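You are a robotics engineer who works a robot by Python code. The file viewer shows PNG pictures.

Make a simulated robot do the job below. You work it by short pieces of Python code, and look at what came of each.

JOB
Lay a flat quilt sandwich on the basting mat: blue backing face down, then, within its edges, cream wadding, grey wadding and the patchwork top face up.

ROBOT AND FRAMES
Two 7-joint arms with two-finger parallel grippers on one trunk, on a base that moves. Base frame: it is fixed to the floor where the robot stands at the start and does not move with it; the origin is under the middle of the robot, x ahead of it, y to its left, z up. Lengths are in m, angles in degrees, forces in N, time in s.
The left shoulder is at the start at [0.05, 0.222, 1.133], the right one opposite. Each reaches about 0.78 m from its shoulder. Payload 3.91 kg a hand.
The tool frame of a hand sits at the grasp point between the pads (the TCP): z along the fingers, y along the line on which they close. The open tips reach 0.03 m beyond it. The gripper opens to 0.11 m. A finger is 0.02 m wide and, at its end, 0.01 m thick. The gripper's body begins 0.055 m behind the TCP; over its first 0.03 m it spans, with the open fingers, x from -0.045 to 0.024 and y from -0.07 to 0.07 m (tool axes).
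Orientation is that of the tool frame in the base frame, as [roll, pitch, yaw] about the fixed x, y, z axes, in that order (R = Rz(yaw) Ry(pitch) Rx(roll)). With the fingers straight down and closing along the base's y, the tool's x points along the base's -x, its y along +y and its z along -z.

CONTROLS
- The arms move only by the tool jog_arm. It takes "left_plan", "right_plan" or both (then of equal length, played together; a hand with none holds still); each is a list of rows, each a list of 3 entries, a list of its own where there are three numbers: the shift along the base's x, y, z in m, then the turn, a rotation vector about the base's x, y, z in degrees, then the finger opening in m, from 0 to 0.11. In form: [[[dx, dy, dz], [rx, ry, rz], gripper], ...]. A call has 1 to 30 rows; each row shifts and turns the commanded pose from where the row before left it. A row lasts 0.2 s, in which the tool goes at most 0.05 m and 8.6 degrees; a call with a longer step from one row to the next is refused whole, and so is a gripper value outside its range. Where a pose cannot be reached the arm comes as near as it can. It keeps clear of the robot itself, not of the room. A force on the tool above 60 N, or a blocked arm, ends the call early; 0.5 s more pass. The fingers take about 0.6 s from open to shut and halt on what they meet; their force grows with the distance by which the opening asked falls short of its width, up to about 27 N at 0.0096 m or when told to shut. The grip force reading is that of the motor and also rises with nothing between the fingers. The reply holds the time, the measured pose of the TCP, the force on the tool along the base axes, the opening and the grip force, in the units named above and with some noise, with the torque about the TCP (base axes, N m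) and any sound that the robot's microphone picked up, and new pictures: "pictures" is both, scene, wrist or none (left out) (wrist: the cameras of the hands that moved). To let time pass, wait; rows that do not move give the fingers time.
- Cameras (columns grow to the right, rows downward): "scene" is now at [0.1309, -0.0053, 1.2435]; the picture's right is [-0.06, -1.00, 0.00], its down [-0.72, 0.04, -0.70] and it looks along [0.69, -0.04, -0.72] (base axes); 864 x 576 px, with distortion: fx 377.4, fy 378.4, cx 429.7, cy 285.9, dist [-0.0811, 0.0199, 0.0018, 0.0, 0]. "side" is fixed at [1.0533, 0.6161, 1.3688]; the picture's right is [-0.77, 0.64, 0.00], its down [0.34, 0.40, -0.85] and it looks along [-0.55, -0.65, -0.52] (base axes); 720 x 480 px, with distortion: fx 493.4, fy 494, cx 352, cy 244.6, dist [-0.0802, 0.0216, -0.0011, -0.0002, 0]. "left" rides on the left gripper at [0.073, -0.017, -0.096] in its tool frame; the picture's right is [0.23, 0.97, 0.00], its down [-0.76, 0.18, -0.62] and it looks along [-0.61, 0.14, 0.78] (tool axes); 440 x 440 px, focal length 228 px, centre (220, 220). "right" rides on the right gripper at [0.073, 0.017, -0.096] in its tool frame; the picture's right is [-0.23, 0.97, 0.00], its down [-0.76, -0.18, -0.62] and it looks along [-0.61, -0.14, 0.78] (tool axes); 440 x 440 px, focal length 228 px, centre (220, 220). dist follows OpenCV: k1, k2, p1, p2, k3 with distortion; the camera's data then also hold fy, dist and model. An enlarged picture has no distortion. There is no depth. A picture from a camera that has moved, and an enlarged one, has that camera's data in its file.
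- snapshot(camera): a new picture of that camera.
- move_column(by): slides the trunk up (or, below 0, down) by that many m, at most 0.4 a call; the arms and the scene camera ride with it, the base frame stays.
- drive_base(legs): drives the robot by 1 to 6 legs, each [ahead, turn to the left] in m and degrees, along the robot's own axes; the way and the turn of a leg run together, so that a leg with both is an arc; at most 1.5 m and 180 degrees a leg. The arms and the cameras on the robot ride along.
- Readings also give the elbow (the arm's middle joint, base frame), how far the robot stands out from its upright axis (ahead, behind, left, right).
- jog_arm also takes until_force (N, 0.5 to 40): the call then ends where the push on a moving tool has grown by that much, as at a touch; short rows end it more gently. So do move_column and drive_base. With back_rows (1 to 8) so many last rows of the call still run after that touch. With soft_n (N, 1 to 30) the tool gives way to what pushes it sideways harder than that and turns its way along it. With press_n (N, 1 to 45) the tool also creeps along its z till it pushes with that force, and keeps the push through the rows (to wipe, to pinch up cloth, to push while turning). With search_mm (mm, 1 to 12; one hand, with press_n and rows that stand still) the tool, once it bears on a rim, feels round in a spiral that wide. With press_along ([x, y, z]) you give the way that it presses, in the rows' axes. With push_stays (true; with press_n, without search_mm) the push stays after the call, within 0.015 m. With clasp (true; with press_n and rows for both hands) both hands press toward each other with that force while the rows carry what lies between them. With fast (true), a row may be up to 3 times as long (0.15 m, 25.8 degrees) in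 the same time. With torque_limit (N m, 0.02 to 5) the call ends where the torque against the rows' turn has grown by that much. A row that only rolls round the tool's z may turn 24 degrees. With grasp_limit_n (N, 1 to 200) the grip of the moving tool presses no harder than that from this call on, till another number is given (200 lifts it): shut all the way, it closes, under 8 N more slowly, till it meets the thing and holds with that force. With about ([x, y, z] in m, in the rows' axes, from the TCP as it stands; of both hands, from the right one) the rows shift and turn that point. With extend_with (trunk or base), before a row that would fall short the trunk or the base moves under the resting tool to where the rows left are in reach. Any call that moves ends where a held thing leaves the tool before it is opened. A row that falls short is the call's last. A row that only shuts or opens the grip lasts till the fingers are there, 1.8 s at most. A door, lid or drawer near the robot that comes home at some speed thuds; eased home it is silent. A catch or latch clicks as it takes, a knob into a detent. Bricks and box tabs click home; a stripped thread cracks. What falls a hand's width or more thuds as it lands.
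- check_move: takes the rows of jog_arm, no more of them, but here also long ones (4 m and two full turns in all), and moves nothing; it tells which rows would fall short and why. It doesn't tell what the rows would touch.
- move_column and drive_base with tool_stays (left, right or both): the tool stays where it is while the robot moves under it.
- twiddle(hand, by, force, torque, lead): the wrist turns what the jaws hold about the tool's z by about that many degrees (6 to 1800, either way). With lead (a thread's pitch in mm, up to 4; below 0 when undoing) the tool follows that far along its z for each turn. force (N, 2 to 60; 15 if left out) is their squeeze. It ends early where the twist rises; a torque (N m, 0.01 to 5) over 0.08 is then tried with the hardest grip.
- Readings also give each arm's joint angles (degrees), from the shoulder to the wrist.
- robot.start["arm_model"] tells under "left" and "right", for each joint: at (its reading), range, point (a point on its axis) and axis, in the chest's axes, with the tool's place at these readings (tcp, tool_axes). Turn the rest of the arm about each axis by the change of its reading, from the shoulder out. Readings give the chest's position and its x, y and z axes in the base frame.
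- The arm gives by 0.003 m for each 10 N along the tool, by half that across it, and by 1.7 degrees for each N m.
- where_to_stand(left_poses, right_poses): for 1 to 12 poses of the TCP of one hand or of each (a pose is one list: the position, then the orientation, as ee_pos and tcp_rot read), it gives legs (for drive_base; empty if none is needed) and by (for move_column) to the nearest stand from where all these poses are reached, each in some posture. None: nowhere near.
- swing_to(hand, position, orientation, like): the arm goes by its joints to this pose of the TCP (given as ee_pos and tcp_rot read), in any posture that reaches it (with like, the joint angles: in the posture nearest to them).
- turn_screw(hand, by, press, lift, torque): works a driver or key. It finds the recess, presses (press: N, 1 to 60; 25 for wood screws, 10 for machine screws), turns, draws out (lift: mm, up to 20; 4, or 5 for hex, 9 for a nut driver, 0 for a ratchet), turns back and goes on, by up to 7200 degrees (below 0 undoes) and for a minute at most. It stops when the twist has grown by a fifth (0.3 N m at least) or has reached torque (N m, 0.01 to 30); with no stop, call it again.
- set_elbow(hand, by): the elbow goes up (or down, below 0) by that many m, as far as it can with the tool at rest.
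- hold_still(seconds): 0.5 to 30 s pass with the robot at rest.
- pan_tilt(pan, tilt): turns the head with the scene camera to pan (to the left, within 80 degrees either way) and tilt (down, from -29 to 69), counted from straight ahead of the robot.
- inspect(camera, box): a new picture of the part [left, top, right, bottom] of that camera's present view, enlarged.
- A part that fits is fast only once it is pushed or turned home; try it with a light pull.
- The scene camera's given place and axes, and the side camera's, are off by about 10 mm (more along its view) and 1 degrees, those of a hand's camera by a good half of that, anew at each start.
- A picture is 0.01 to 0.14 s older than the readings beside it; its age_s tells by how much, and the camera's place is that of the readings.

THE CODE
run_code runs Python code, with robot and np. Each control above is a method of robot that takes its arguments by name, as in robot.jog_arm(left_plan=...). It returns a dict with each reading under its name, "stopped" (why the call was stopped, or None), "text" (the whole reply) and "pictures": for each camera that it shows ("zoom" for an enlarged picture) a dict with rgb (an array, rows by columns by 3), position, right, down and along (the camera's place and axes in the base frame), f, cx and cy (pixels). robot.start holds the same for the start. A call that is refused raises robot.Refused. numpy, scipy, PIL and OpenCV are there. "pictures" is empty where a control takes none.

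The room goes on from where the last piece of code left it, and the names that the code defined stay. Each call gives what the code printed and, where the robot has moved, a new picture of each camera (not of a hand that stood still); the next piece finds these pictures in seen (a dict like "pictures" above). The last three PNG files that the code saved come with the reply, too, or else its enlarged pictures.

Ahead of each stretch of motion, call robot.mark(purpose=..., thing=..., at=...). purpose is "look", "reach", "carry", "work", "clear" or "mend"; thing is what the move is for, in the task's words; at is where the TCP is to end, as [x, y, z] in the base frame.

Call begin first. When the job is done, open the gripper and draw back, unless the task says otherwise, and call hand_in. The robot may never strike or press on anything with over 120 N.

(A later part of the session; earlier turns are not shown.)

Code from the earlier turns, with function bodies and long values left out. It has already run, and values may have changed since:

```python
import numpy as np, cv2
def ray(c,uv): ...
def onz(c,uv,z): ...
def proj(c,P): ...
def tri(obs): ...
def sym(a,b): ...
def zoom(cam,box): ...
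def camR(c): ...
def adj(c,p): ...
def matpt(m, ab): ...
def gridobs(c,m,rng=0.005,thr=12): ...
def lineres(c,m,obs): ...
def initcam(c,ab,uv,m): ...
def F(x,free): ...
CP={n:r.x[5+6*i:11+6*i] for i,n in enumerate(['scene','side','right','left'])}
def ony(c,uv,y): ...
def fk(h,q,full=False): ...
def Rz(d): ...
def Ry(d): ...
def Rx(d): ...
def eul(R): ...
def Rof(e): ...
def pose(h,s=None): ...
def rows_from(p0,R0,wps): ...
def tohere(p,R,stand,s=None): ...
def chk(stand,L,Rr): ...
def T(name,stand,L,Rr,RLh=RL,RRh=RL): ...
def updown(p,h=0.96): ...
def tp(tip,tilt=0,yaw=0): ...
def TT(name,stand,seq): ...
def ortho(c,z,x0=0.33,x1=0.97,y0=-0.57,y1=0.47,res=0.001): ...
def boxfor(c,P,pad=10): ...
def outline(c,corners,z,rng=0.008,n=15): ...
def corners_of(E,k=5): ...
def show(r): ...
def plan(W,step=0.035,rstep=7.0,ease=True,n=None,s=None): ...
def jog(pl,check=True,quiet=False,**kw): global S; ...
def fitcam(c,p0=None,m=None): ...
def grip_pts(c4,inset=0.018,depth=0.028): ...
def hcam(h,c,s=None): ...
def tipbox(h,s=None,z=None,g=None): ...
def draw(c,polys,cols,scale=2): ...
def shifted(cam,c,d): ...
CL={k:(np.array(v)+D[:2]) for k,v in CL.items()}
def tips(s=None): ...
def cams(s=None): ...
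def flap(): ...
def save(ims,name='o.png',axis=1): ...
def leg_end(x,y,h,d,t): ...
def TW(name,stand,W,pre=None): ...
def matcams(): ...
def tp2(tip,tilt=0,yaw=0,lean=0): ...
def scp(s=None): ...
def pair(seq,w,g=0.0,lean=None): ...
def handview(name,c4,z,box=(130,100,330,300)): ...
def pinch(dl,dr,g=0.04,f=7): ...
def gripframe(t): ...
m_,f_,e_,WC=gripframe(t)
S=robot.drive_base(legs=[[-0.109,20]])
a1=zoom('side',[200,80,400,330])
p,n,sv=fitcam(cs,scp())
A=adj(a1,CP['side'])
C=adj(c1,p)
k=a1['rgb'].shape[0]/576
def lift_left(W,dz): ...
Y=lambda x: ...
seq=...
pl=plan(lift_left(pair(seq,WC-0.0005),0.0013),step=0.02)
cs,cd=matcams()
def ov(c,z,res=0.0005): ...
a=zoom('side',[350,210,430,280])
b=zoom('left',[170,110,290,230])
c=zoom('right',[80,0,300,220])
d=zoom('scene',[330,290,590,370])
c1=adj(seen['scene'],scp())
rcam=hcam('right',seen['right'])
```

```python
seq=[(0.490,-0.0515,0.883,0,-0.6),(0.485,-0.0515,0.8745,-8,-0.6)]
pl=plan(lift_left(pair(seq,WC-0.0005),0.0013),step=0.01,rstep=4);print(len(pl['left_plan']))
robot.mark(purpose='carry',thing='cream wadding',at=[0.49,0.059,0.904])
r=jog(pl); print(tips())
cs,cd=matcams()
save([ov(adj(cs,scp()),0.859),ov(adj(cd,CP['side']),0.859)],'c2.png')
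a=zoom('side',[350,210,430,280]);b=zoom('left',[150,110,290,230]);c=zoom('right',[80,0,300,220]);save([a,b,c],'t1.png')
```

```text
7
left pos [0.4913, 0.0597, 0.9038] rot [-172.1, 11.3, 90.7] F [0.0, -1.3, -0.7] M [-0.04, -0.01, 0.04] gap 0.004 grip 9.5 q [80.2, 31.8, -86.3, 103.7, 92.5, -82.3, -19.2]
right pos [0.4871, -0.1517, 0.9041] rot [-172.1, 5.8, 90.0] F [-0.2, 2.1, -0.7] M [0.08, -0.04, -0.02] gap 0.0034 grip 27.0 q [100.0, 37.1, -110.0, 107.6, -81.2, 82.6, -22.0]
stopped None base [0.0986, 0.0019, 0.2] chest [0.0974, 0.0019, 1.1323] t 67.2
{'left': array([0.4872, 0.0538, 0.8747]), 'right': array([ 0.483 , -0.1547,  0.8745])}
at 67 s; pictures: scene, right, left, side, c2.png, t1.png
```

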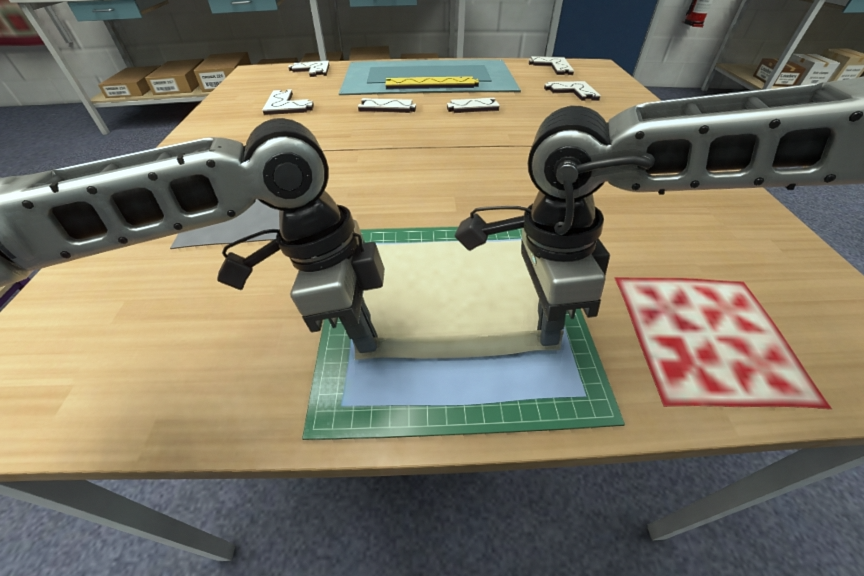

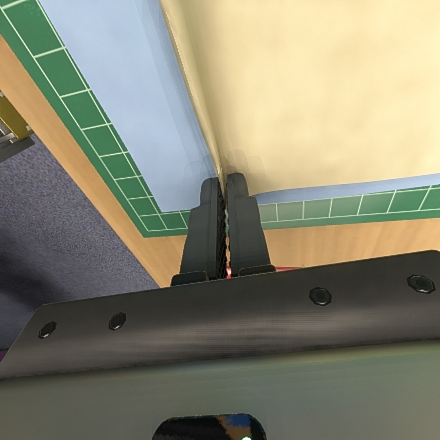

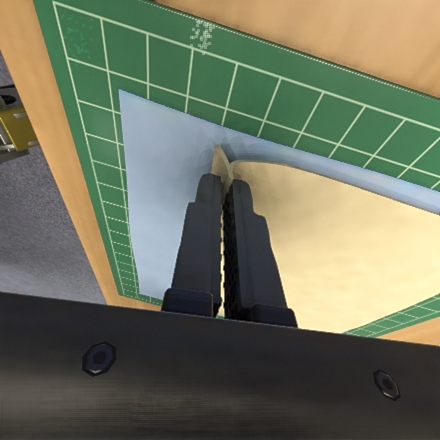

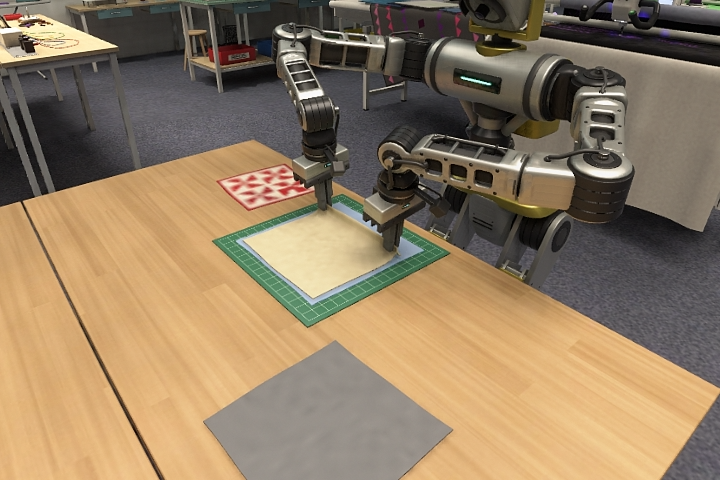

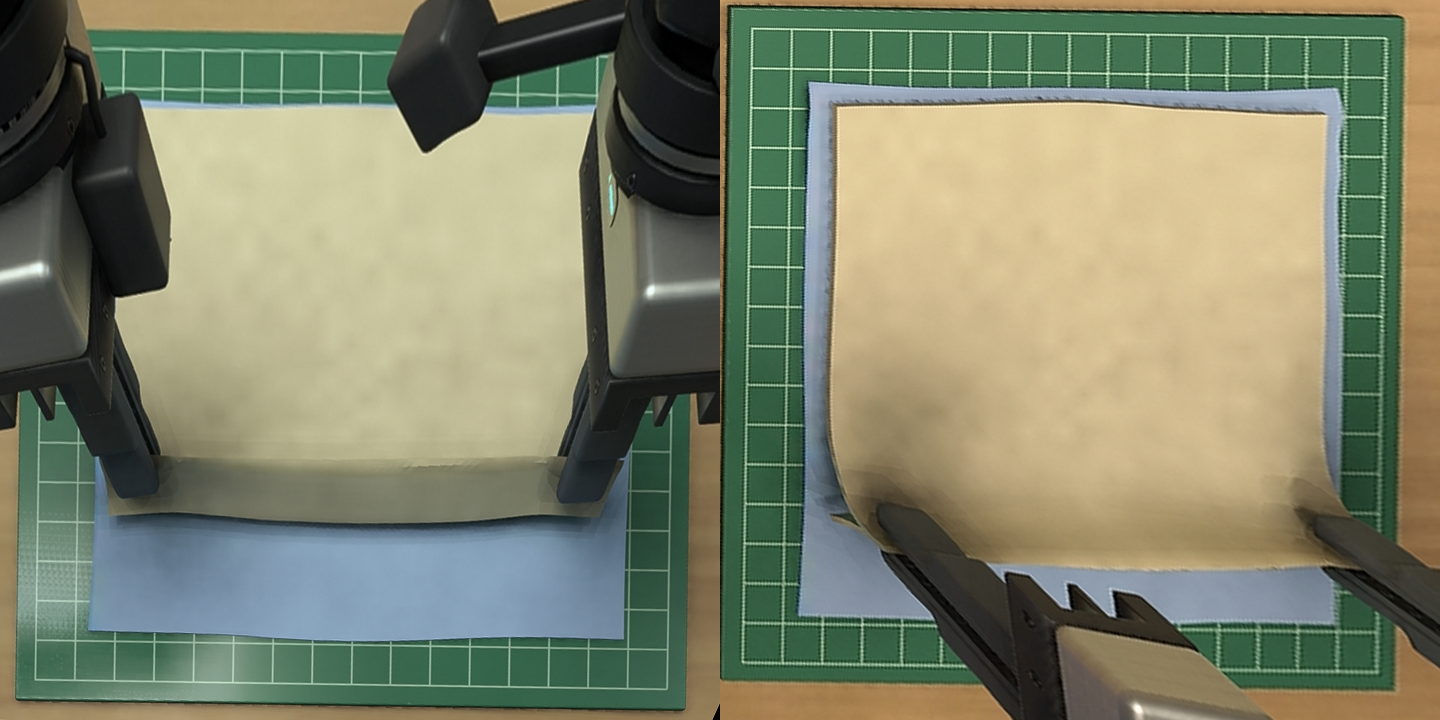

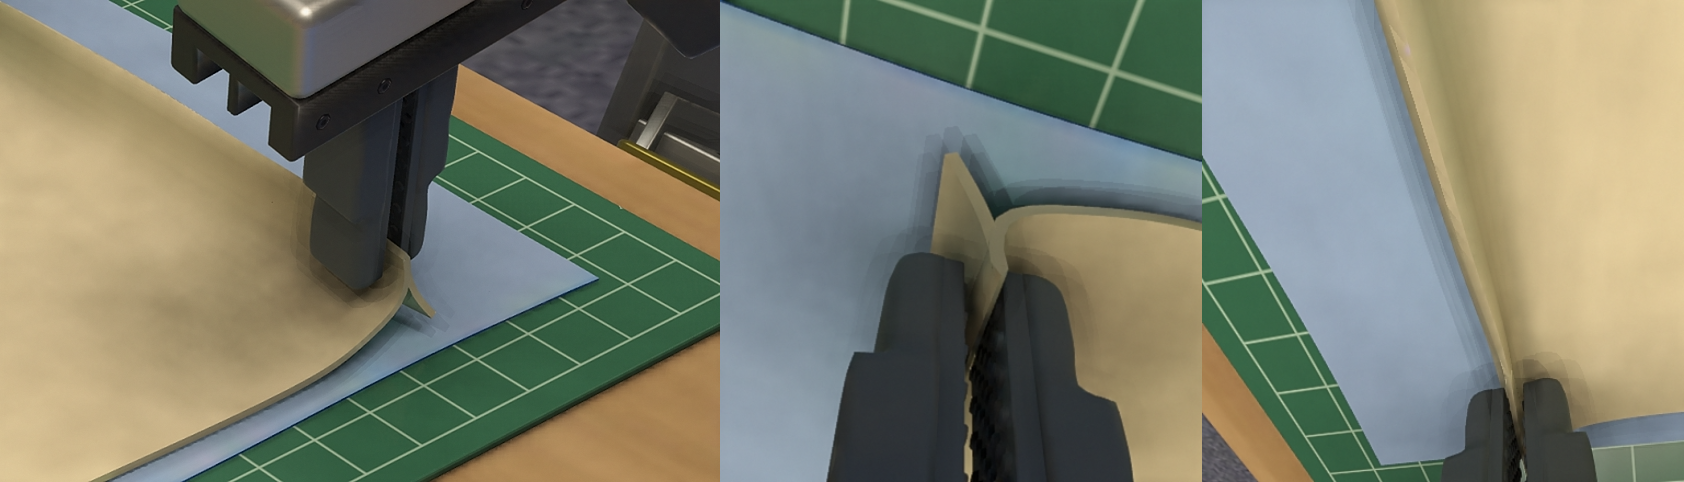

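```python
rows=lambda dx,dy:[[[dx*0.5,dy*0.5,0],[0,0,0],0.0],[[dx*0.5,dy*0.5,0],[0,0,0],0.0]]
r=jog({'left_plan':rows(-0.0045,-0.0004),'right_plan':rows(-0.0035,0.0004)},quiet=True); print(tips())
robot.mark(purpose='clear',thing='cream wadding',at=[0.475,0.059,0.945])
rel=[[[-0.002,0,0],[0,0,0],0.025],[[-0.004,0,0.002],[0,-1,0],0.05],[[-0.003,0,0.012],[0,-3,0],0.05],[[0,0,0.025],[0,-4,0],0.05]]
r=jog({'left_plan':rel,'right_plan':rel}); print(tips())
cs,cd=matcams()
save([ov(adj(cs,scp()),0.859),ov(adj(cd,CP['side']),0.859)],'c2.png')
a=zoom('side',[350,210,440,280]);b=zoom('left',[100,60,300,260]);c=zoom('right',[80,20,300,240]);save([a,b,c],'t1.png')
```

```text
{'left': array([0.4824, 0.0535, 0.8744]), 'right': array([ 0.4796, -0.1551,  0.8753])}
left pos [0.4774, 0.0585, 0.9398] rot [-179.7, 11.4, 89.4] F [1.2, -0.4, 0.3] M [0.0, 0.01, 0.02] gap 0.0503 grip 0.0 q [84.0, 34.1, -84.3, 113.3, 88.9, -83.1, -12.1]
right pos [0.4761, -0.1529, 0.9442] rot [-179.8, 5.7, 89.2] F [0.4, 0.3, 0.6] M [-0.01, 0.04, -0.01] gap 0.0494 grip 0.1 q [105.5, 40.7, -107.9, 117.2, -84.3, 83.5, -15.0]
stopped None base [0.0986, 0.0019, 0.2] chest [0.0976, 0.002, 1.1323] t 69.3
{'left': array([0.4772, 0.0526, 0.9104]), 'right': array([ 0.476 , -0.1559,  0.9143])}
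at 69 s; pictures: scene, right, left, side, c2.png, t1.png
```

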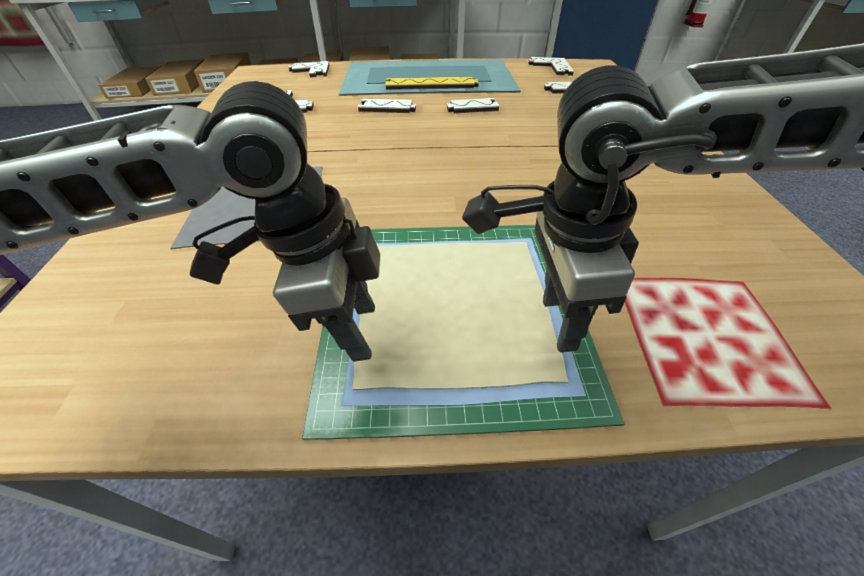

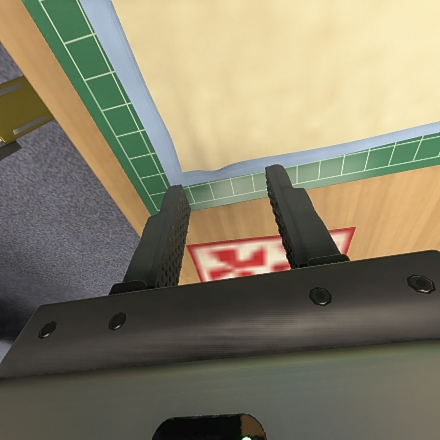

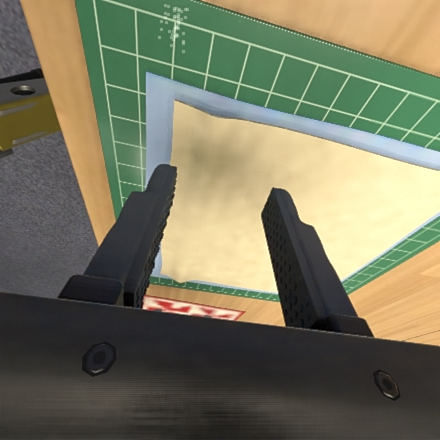

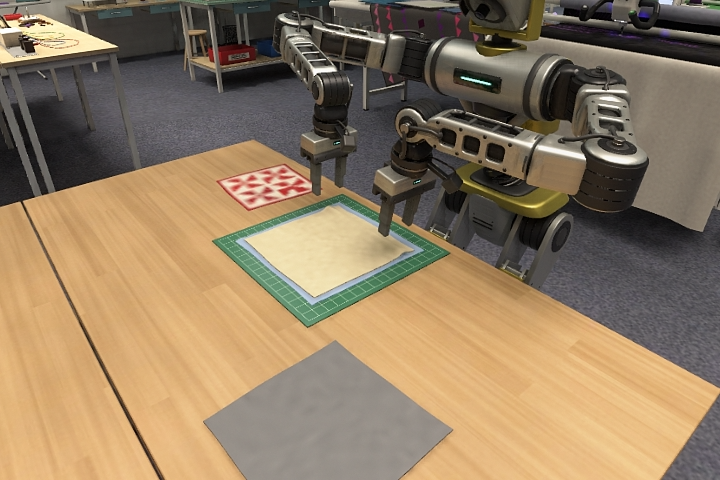

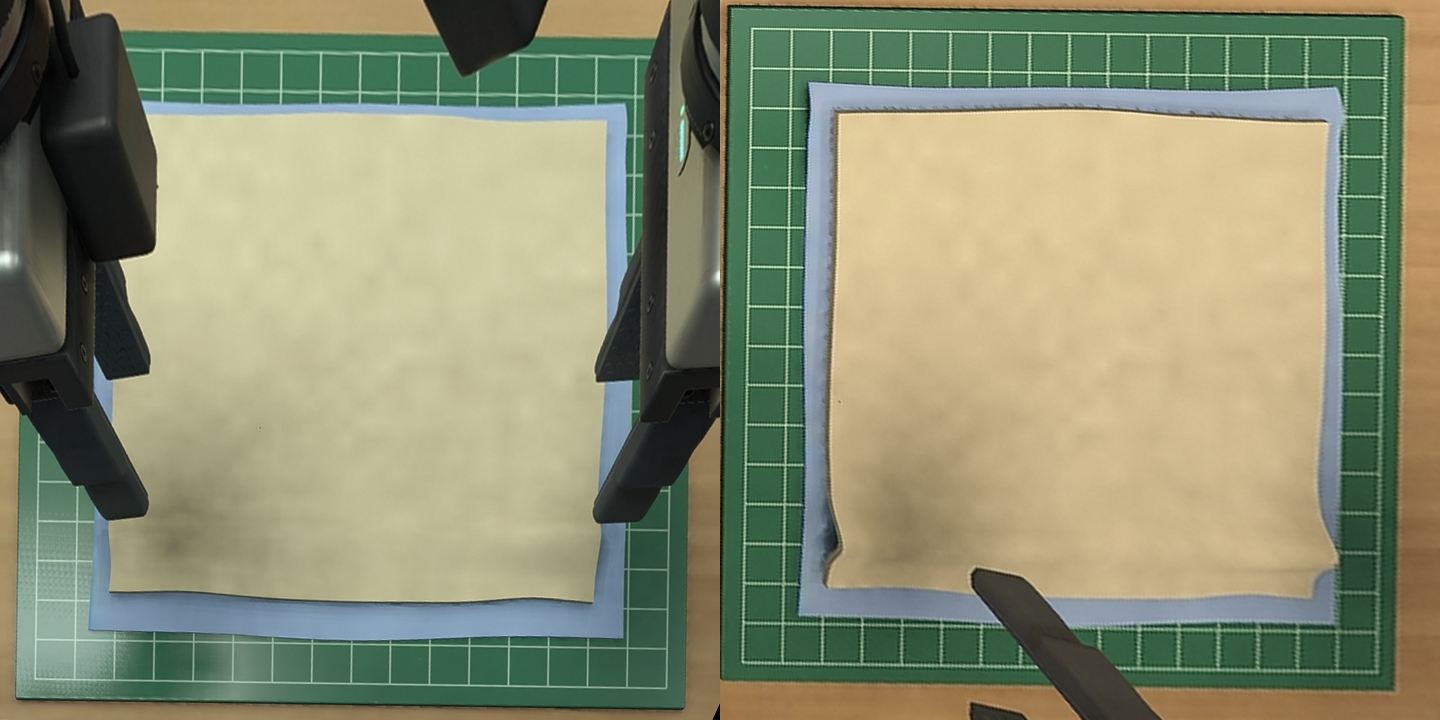

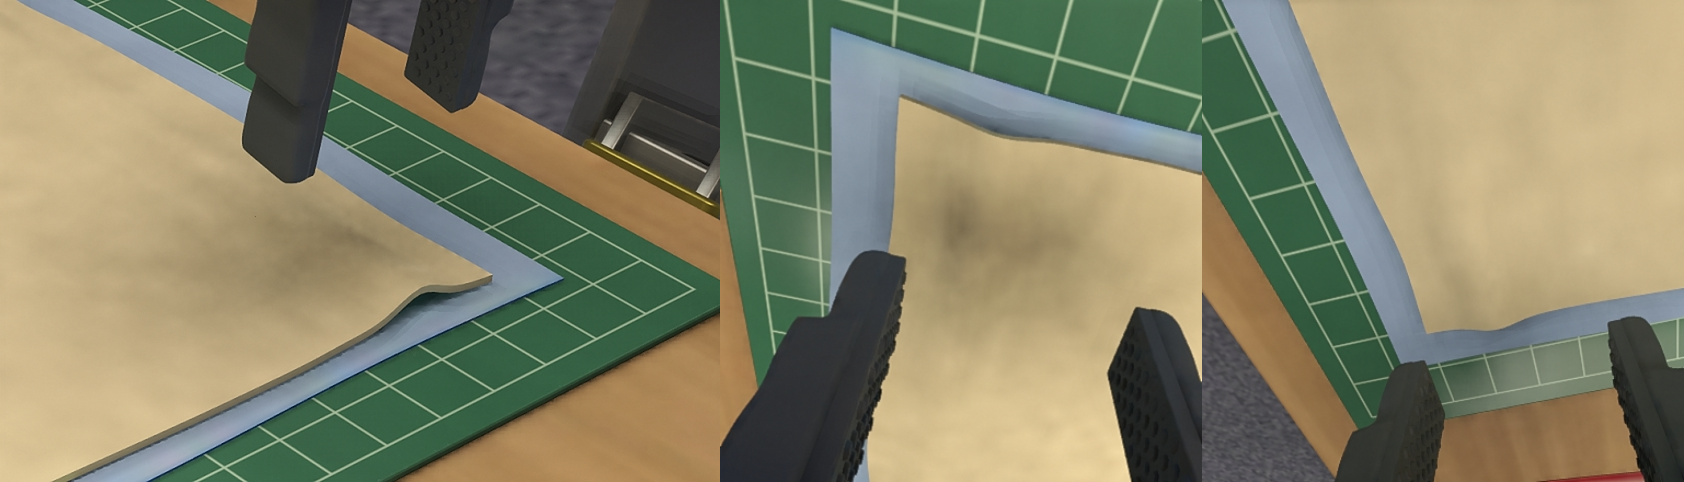

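```python
A=adj(a,CP['side']); k=a['rgb'].shape[0]/482
o,d=ray(A,(428,289)); print('left apex',o+d*(0.068-o[1])/d[1], 'corner',onz(A,(492,276),0.859))
zr=adj(zoom('side',[310,190,360,225]),CP['side']); save([zr],'t3.png')
NOL={'left':0,'right':0}
def two(pl_,pr_,zs,g,tilt=0,yaw=-0.7):
    return {'left':[(*tp2([*pl_,z],tilt,yaw,0),g) for z in zs],'right':[(*tp2([*pr_,z],tilt,yaw,0),g) for z in zs]}
W=two((0.4635,0.056),(0.4595,-0.161),(0.885,0.866),0.0)
pl=plan(W,step=0.018,rstep=4);print(len(pl['left_plan']))
robot.mark(purpose='work',thing='cream wadding',at=[0.4635,0.056,0.887])
r=jog(pl,quiet=True); print(tips())
a=zoom('side',[350,210,440,280]);b=zoom('left',[140,90,300,250]);c=zoom('right',[140,90,300,250]);save([a,b,c],'t1.png')
```

```text
left apex [0.4627 0.068  0.8607] corner [0.4422 0.0731 0.859 ]
7
{'left': array([0.4642, 0.0572, 0.8684]), 'right': array([ 0.4585, -0.162 ,  0.8659])}
at 71 s; pictures: scene, right, left, side, t3.png, t1.png
```

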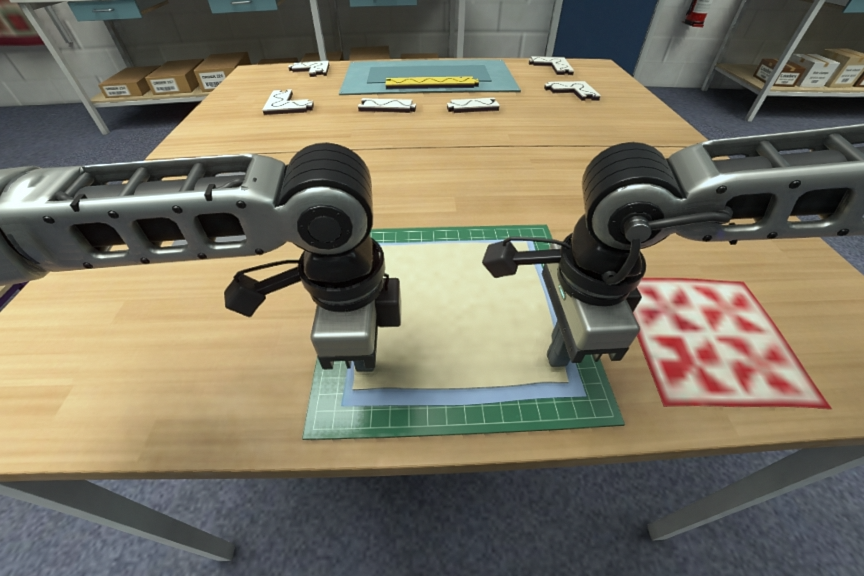

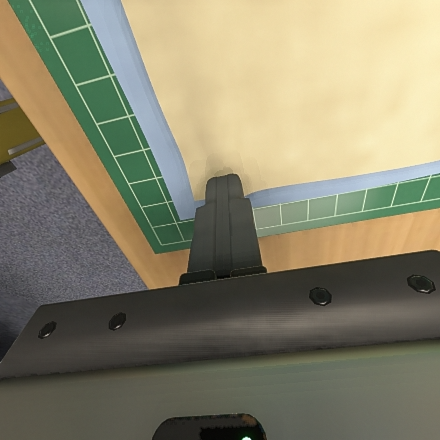

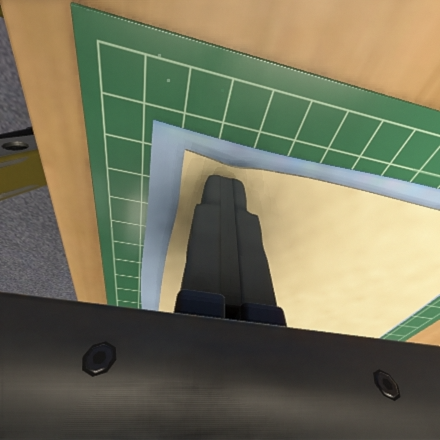

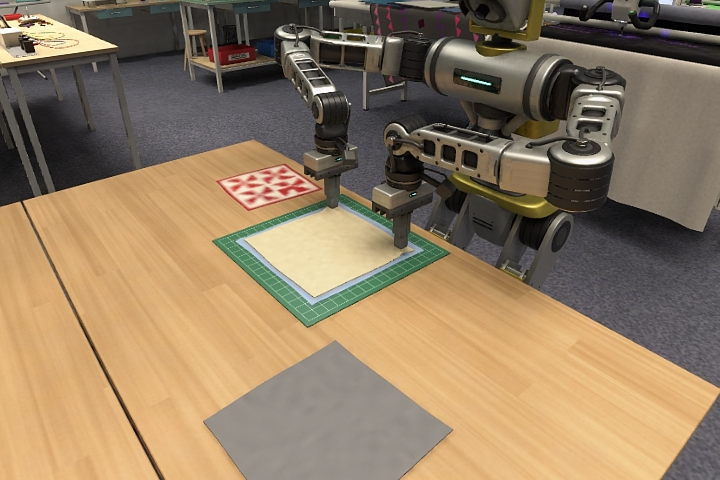

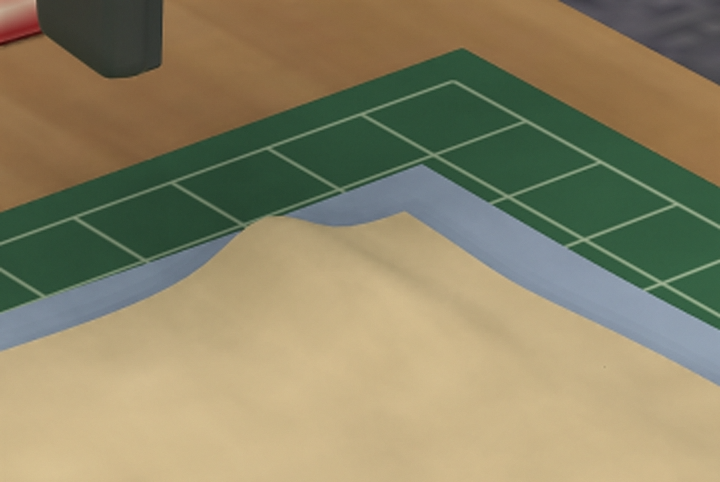

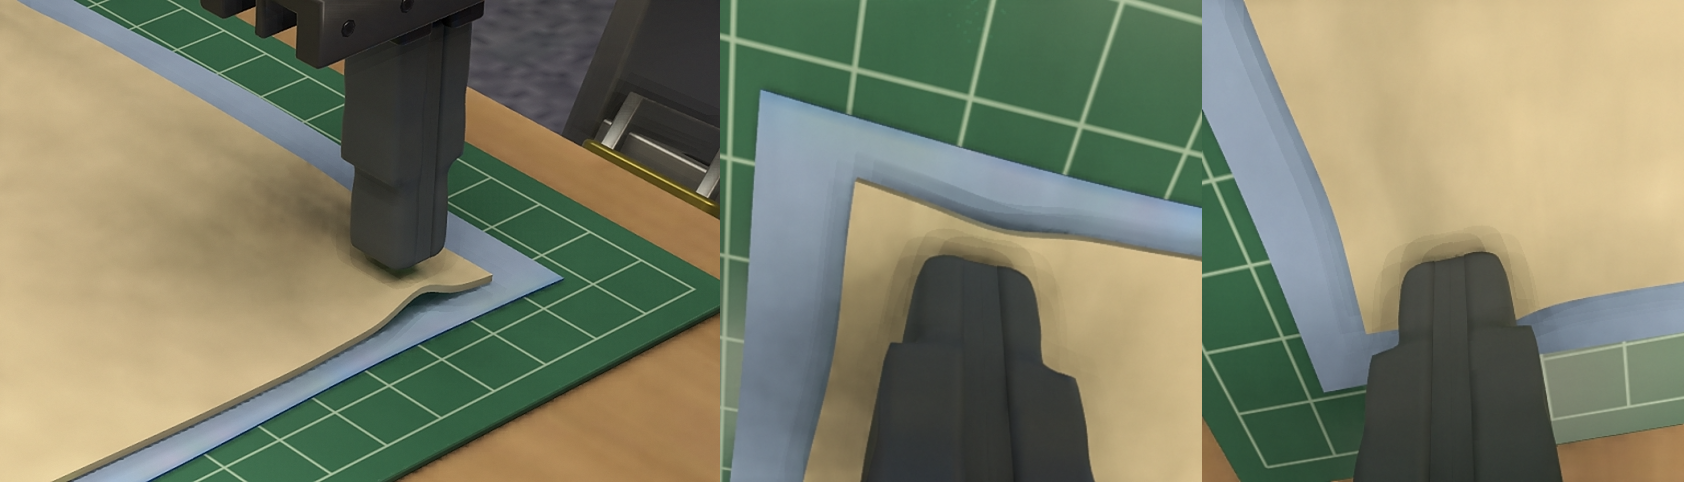

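```python
mk=lambda d:[[list(d),[0,0,0],0.0]]+[[[0,0,0],[0,0,0],0.0]]*5
r=jog({'left_plan':mk([0.001,0.001,-0.005]),'right_plan':mk([0.001,-0.001,-0.003])},check=False,press_n=10); print(tips())
a=zoom('side',[350,210,440,280]);b=zoom('left',[140,90,300,250]);c=zoom('right',[140,90,300,250]);save([a,b,c],'t1.png')
ga,gb,gy=grip_pts(CL['grey'],inset=0.018,depth=0.030); gm=(ga+gb)/2; wg=np.linalg.norm(ga-gb); print(ga,gb,gy,wg)
up=pair([(0.5,-0.05,0.93,0,0)],0.21,lean=NOL)
for leg in ([0.09,17],[0.09,20],[0.08,20],[0.095,18]):
    st=(*leg_end(*S['robot x, y, heading'],*leg),0)
    for ln in ((0,0),(0,6),(4,8),(6,10)):
        TW(str(leg)+str(ln),st,pair([(*gm,0.93,0,gy),(*gm,0.853,0,gy),(*gm,0.95,0,gy),(gm[0]+.01,gm[1],1.06,15,gy)],wg,lean={'left':ln[0],'right':ln[1]}),up)
```

```text
left pos [0.4647, 0.0574, 0.886] rot [179.5, -0.2, 89.1] F [0.5, 0.0, 11.1] M [-0.07, -0.03, -0.02] gap 0.0004 grip 21.2 q [82.0, 27.1, -92.3, 111.5, 80.7, -87.2, -6.0]
right pos [0.4594, -0.162, 0.8868] rot [179.6, 0.1, 89.5] F [-0.9, -0.8, 10.2] M [0.01, 0.01, -0.01] gap 0.0 grip 19.5 q [97.8, 46.3, -110.8, 121.3, -93.7, 74.3, -14.9]
stopped None base [0.0986, 0.0019, 0.2] chest [0.0961, 0.0002, 1.1339] t 72.7
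{'left': array([0.465 , 0.0575, 0.856 ]), 'right': array([ 0.4596, -0.1621,  0.8568])}
[0.734  0.3735] [0.7422 0.1863] 2.51406019486175 0.18741503978022603
[0.09, 17](0, 0) [ 0.187  0.015 17.2    0.   ] -> every row is in reach
[0.09, 17](0, 6) [ 0.187  0.015 17.2    0.   ] -> every row is in reach
[0.09, 17](4, 8) [ 0.187  0.015 17.2    0.   ] -> every row is in reach
[0.09, 17](6, 10) [ 0.187  0.015 17.2    0.   ] -> every row is in reach
[0.09, 20](0, 0) [ 0.187  0.018 20.2    0.   ] -> left hand would fall short: row 2, 3, 4 (row 2: the arm is stretched; short by 0.007 m and 0.0 degrees; another posture of the arm reaches the last pose; with extend_with the robot looks for a place from which the rows are in reach)
[0.09, 20](0, 6) [ 0.187  0.018 20.2    0.   ] -> left hand would fall short: row 2, 3, 4 (row 2: the arm is stretched; short by 0.007 m and 0.0 degrees; another posture of the arm reaches the last pose; with extend_with the robot looks for a place from which the rows are in reach)
[0.09, 20](4, 8) [ 0.187  0.018 20.2    0.   ] -> left hand would fall short: row 2, 3, 4 (row 2: the arm is stretched; short by 0.004 m and 0.0 degrees; another posture of the arm reaches the last pose; with extend_with the robot looks for a place from which the rows are in reach)
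[0.09, 20](6, 10) [ 0.187  0.018 20.2    0.   ] -> left hand would fall short: row 2, 3, 4 (row 2: the arm is stretched; short by 0.003 m and 0.0 degrees; another posture of the arm reaches the last pose; with extend_with the robot looks for a place from which the rows are in reach)
[0.08, 20](0, 0) [ 0.177  0.016 20.2    0.   ] -> left hand would fall short: row 2, 3, 4, 5 (row 2: the arm is stretched; short by 0.019 m and 1.0 degrees; another posture of the arm reaches the last pose; with extend_with the robot looks for a place from which the rows are in reach)
[0.08, 20](0, 6) [ 0.177  0.016 20.2    0.   ] -> left hand would fall short: row 2, 3, 4, 5 (row 2: the arm is stretched; short by 0.019 m and 1.0 degrees; another posture of the arm reaches the last pose; with extend_with the robot looks for a place from which the rows are in reach)
[0.08, 20](4, 8) [ 0.177  0.016 20.2    0.   ] -> left hand would fall short: row 2, 3, 4 (row 2: the arm is stretched; short by 0.016 m and 1.0 degrees; another posture of the arm reaches the last pose; with extend_with the robot looks for a place from which the rows are in reach)
[0.08, 20](6, 10) [ 0.177  0.016 20.2    0.   ] -> left hand would fall short: row 2, 3, 4 (row 2: the arm is stretched; short by 0.015 m and 1.0 degrees; another posture of the arm reaches the last pose; with extend_with the robot looks for a place from which the rows are in reach)
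[0.095, 18](0, 0) [ 0.192  0.017 18.2    0.   ] -> every row is in reach
[0.095, 18](0, 6) [ 0.192  0.017 18.2    0.   ] -> every row is in reach
[0.095, 18](4, 8) [ 0.192  0.017 18.2    0.   ] -> every row is in reach
[0.095, 18](6, 10) [ 0.192  0.017 18.2    0.   ] -> every row is in reach
at 73 s; pictures: scene, right, left, side, t1.png
```

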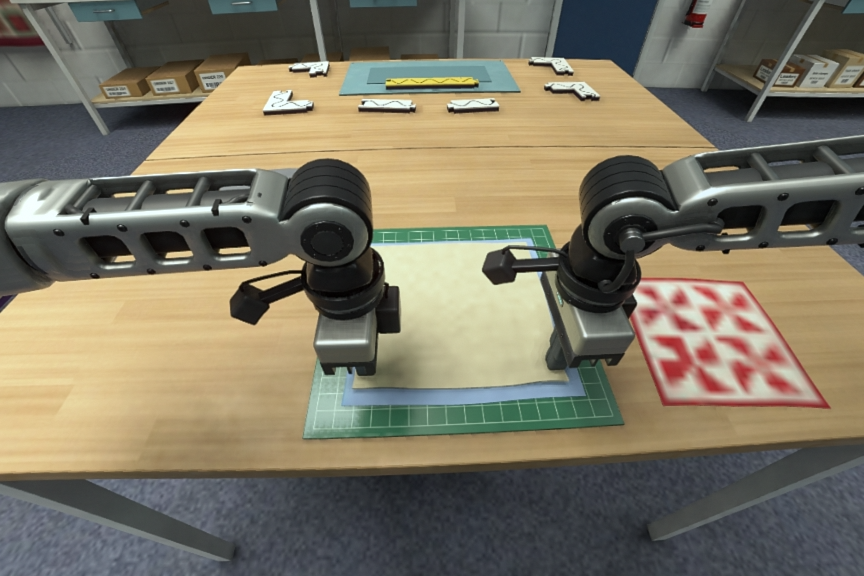

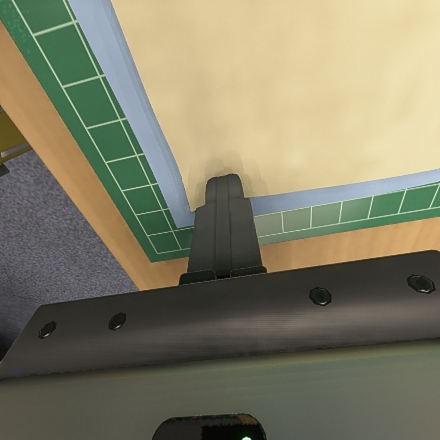

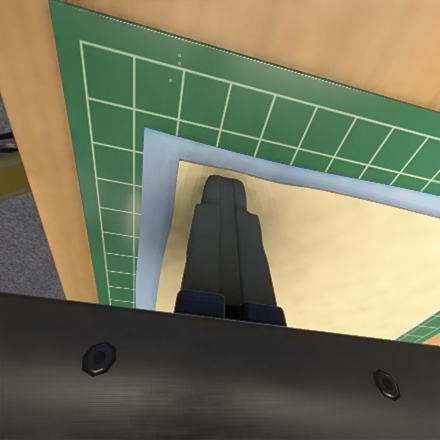

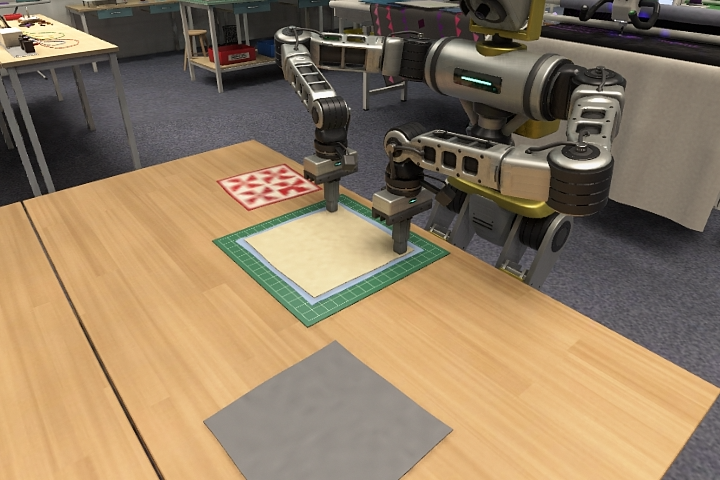

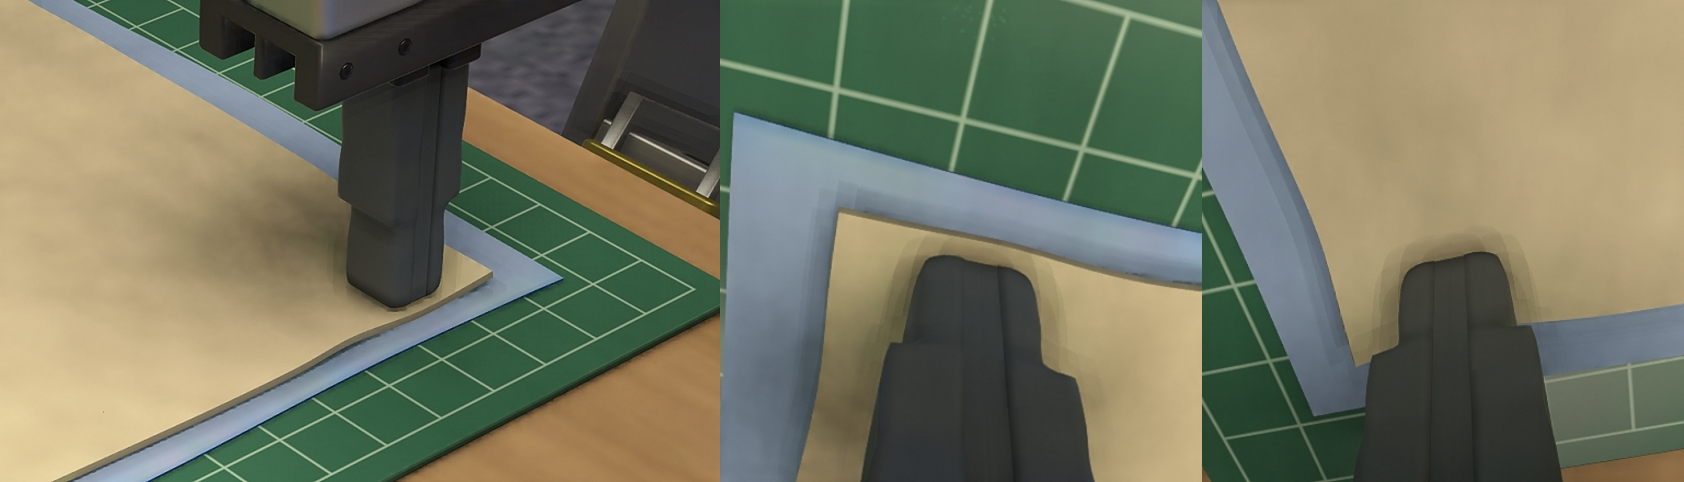

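```python
robot.mark(purpose='clear',thing='cream wadding',at=[0.475,0.06,0.925])
up_=[[[0,0,0.01],[0,0,0],0.0],[[0.003,0.001,0.015],[0,0,0],0.0],[[0.007,0.002,0.015],[0,0,0],0.015]]
r=jog({'left_plan':up_,'right_plan':up_},quiet=True); print(tips())
a=zoom('side',[350,210,440,280]);b=zoom('left',[100,60,300,260]);c=zoom('side',[305,187,365,227]);save([a,b,c],'t1.png')
```

```text
{'left': array([0.4754, 0.0632, 0.891 ]), 'right': array([ 0.4706, -0.1589,  0.8918])}
at 74 s; pictures: scene, right, left, side, t1.png
```

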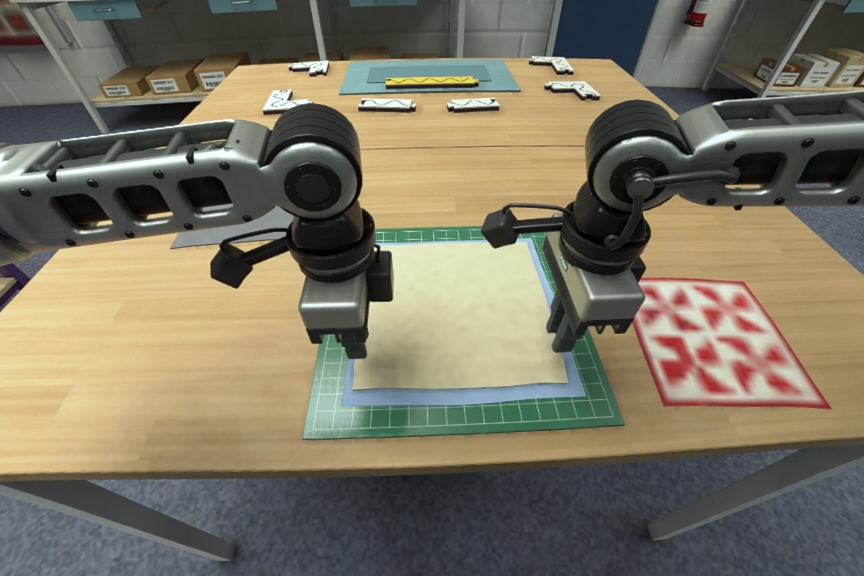

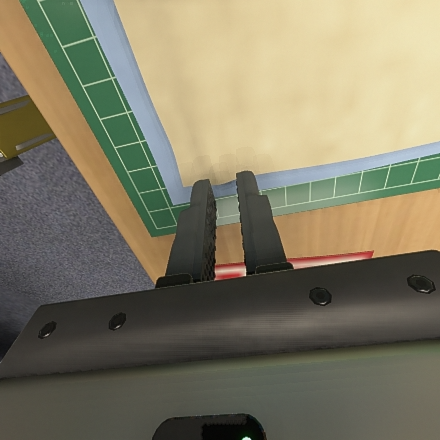

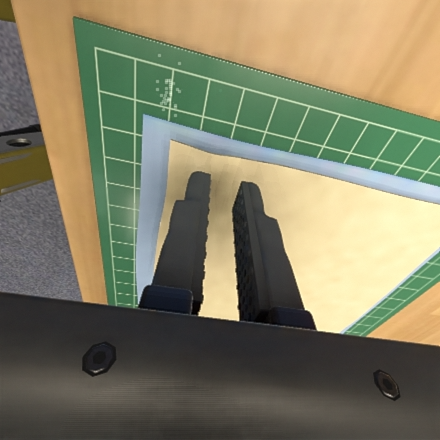

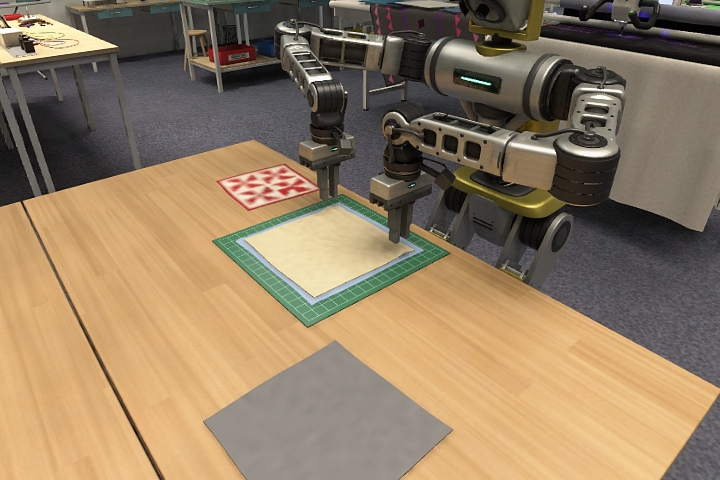

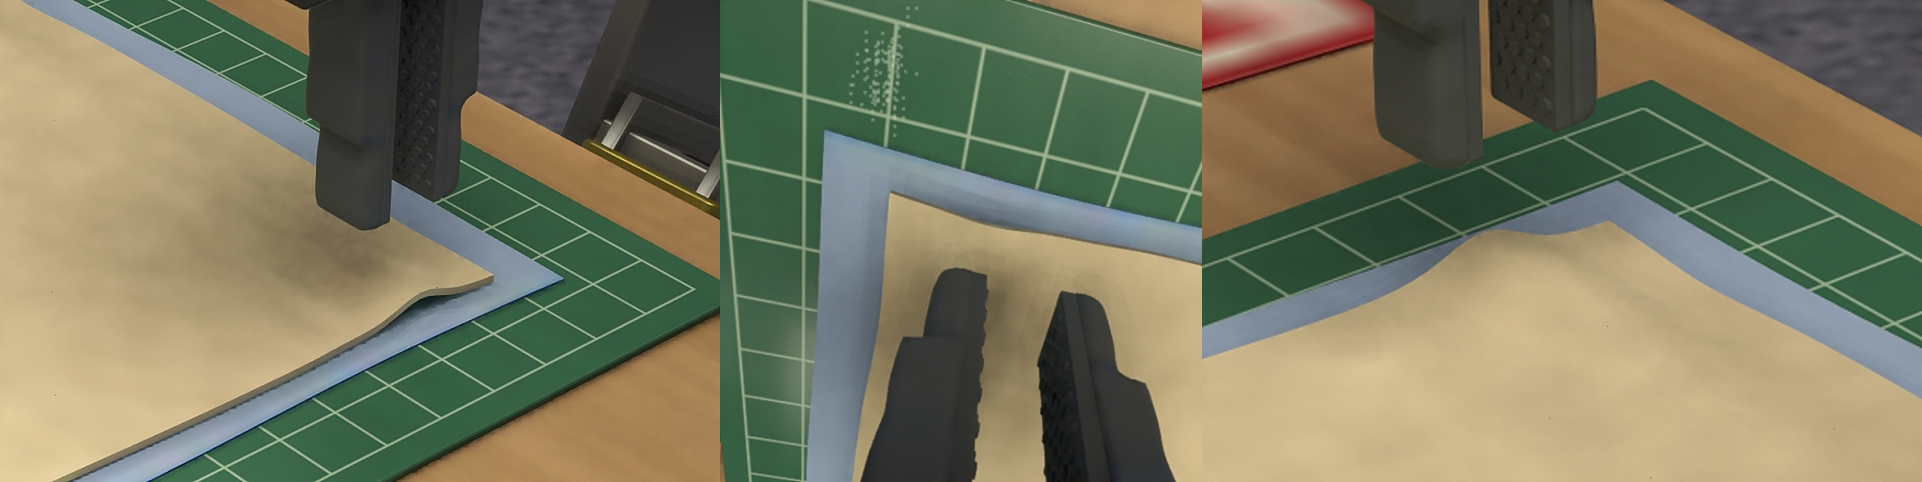

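```python
LEG=[0.096,16.5]
st=(*leg_end(*S['robot x, y, heading'],*LEG),0); print(st)
Wt=pair([(*gm,0.915,0,gy,0.04)],wg,lean=NOL)
W={h:[(*tohere(Wt[h][0][0],Wt[h][0][1],st),0.04)] for h in Wt}
pl=plan(W,step=0.035,rstep=5);print(len(pl['left_plan']))
robot.mark(purpose='reach',thing='grey wadding',at=[float(ga[0]),float(ga[1]),0.945])
r=jog(pl,quiet=True)
cs,cd=matcams(); save([ov(adj(cs,scp()),0.859),ov(adj(cd,CP['side']),0.859)],'c2.png'); CRM=(adj(cs,scp()),adj(cd,CP['side']))
if r:
    S=robot.drive_base(legs=[LEG]); show(S); print(tips())
```

```text
(np.float64(0.19323008228206615), np.float64(0.01595814673605103), 16.7, 0)
11
left pos [0.731, 0.3709, 0.9455] rot [-180.0, 0.2, 92.6] F [0.7, 0.6, -0.1] M [0.0, -0.04, -0.02] gap 0.0401 grip 0.1 q [88.5, 13.7, -84.6, 35.0, 85.3, -91.7, -82.8]
right pos [0.7416, 0.185, 0.9454] rot [-179.9, 0.2, 92.6] F [0.2, 0.3, -0.1] M [0.02, 0.01, -0.02] gap 0.04 grip 0.1 q [93.2, -8.0, -100.7, 32.3, -78.9, 87.0, -36.3]
stopped None base [0.1897, 0.0174, 16.5] chest [0.1928, 0.0151, 1.134] t 78.3
{'left': array([0.731 , 0.3708, 0.9155]), 'right': array([0.7416, 0.1849, 0.9154])}
at 78 s; pictures: scene, right, left, side, c2.png
```

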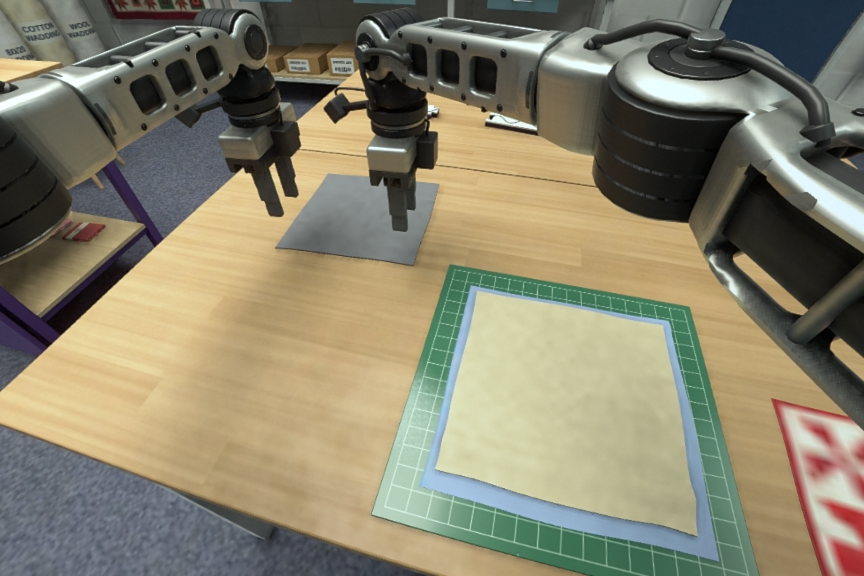

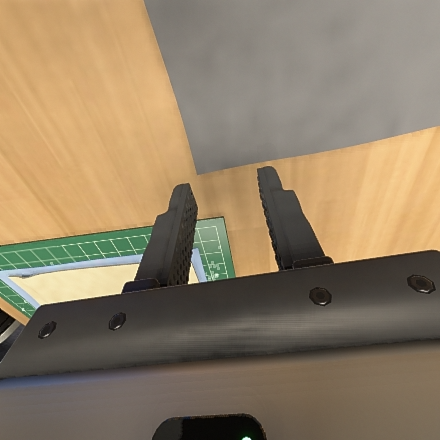

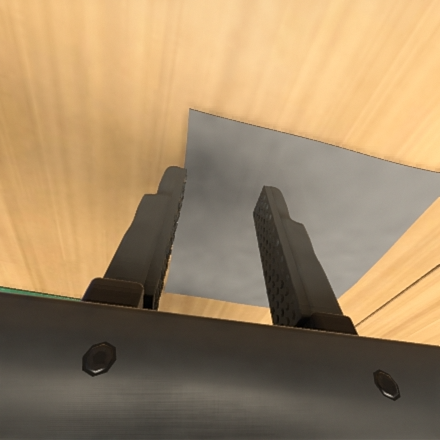

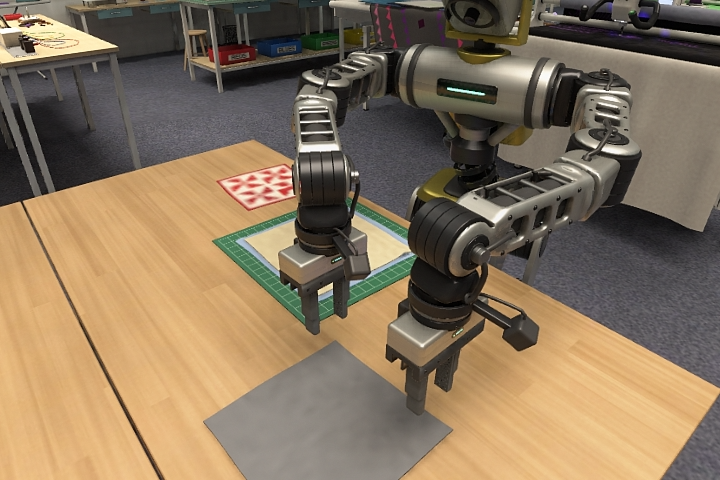

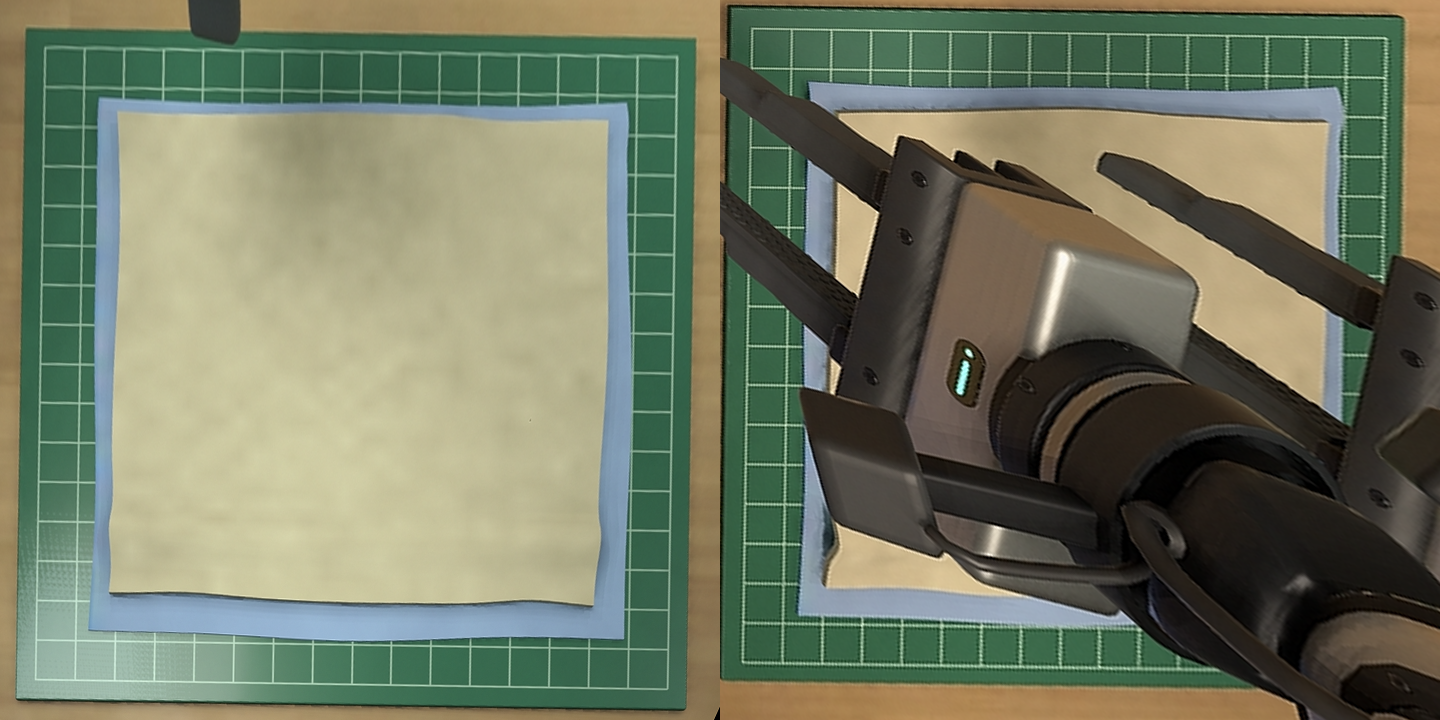

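```python
c=adj(seen['scene'],scp()); print(onz(c,(276,247),0.854),onz(c,(414,264),0.854),CL['grey'])
pl=plan(pair([(*gm,0.866,0,gy)],wg,g=0.04,lean=NOL),step=0.02);print(len(pl['left_plan']))
robot.mark(purpose='reach',thing='grey wadding',at=[float(ga[0]),float(ga[1]),0.883])
r=jog(pl)
if r: print(tips()); handview('h1.png',CL['grey'],0.8545)
```

```text
[0.7038 0.3885 0.854 ] [0.7154 0.1652 0.854 ] [[0.7032 0.3902]
 [0.713  0.167 ]
 [0.9372 0.1764]
 [0.927  0.3995]]
5
left pos [0.7345, 0.3749, 0.8968] rot [-180.0, 0.2, 92.6] F [0.2, -1.2, -0.6] M [-0.02, 0.0, -0.03] gap 0.0401 grip 0.1 q [83.8, 11.6, -84.4, 30.1, 83.5, -87.0, -85.6]
right pos [0.7403, 0.1858, 0.8947] rot [-179.9, 0.2, 92.8] F [-0.4, 0.7, 0.6] M [0.02, 0.02, 0.0] gap 0.04 grip 0.0 q [87.9, -9.7, -102.3, 29.1, -80.6, 82.7, -37.6]
stopped None base [0.1901, 0.0175, 16.5] chest [0.193, 0.0151, 1.134] t 79.8
{'left': array([0.7345, 0.3748, 0.8668]), 'right': array([0.7403, 0.1857, 0.8647])}
at 80 s; pictures: scene, right, left, side, h1.png
```

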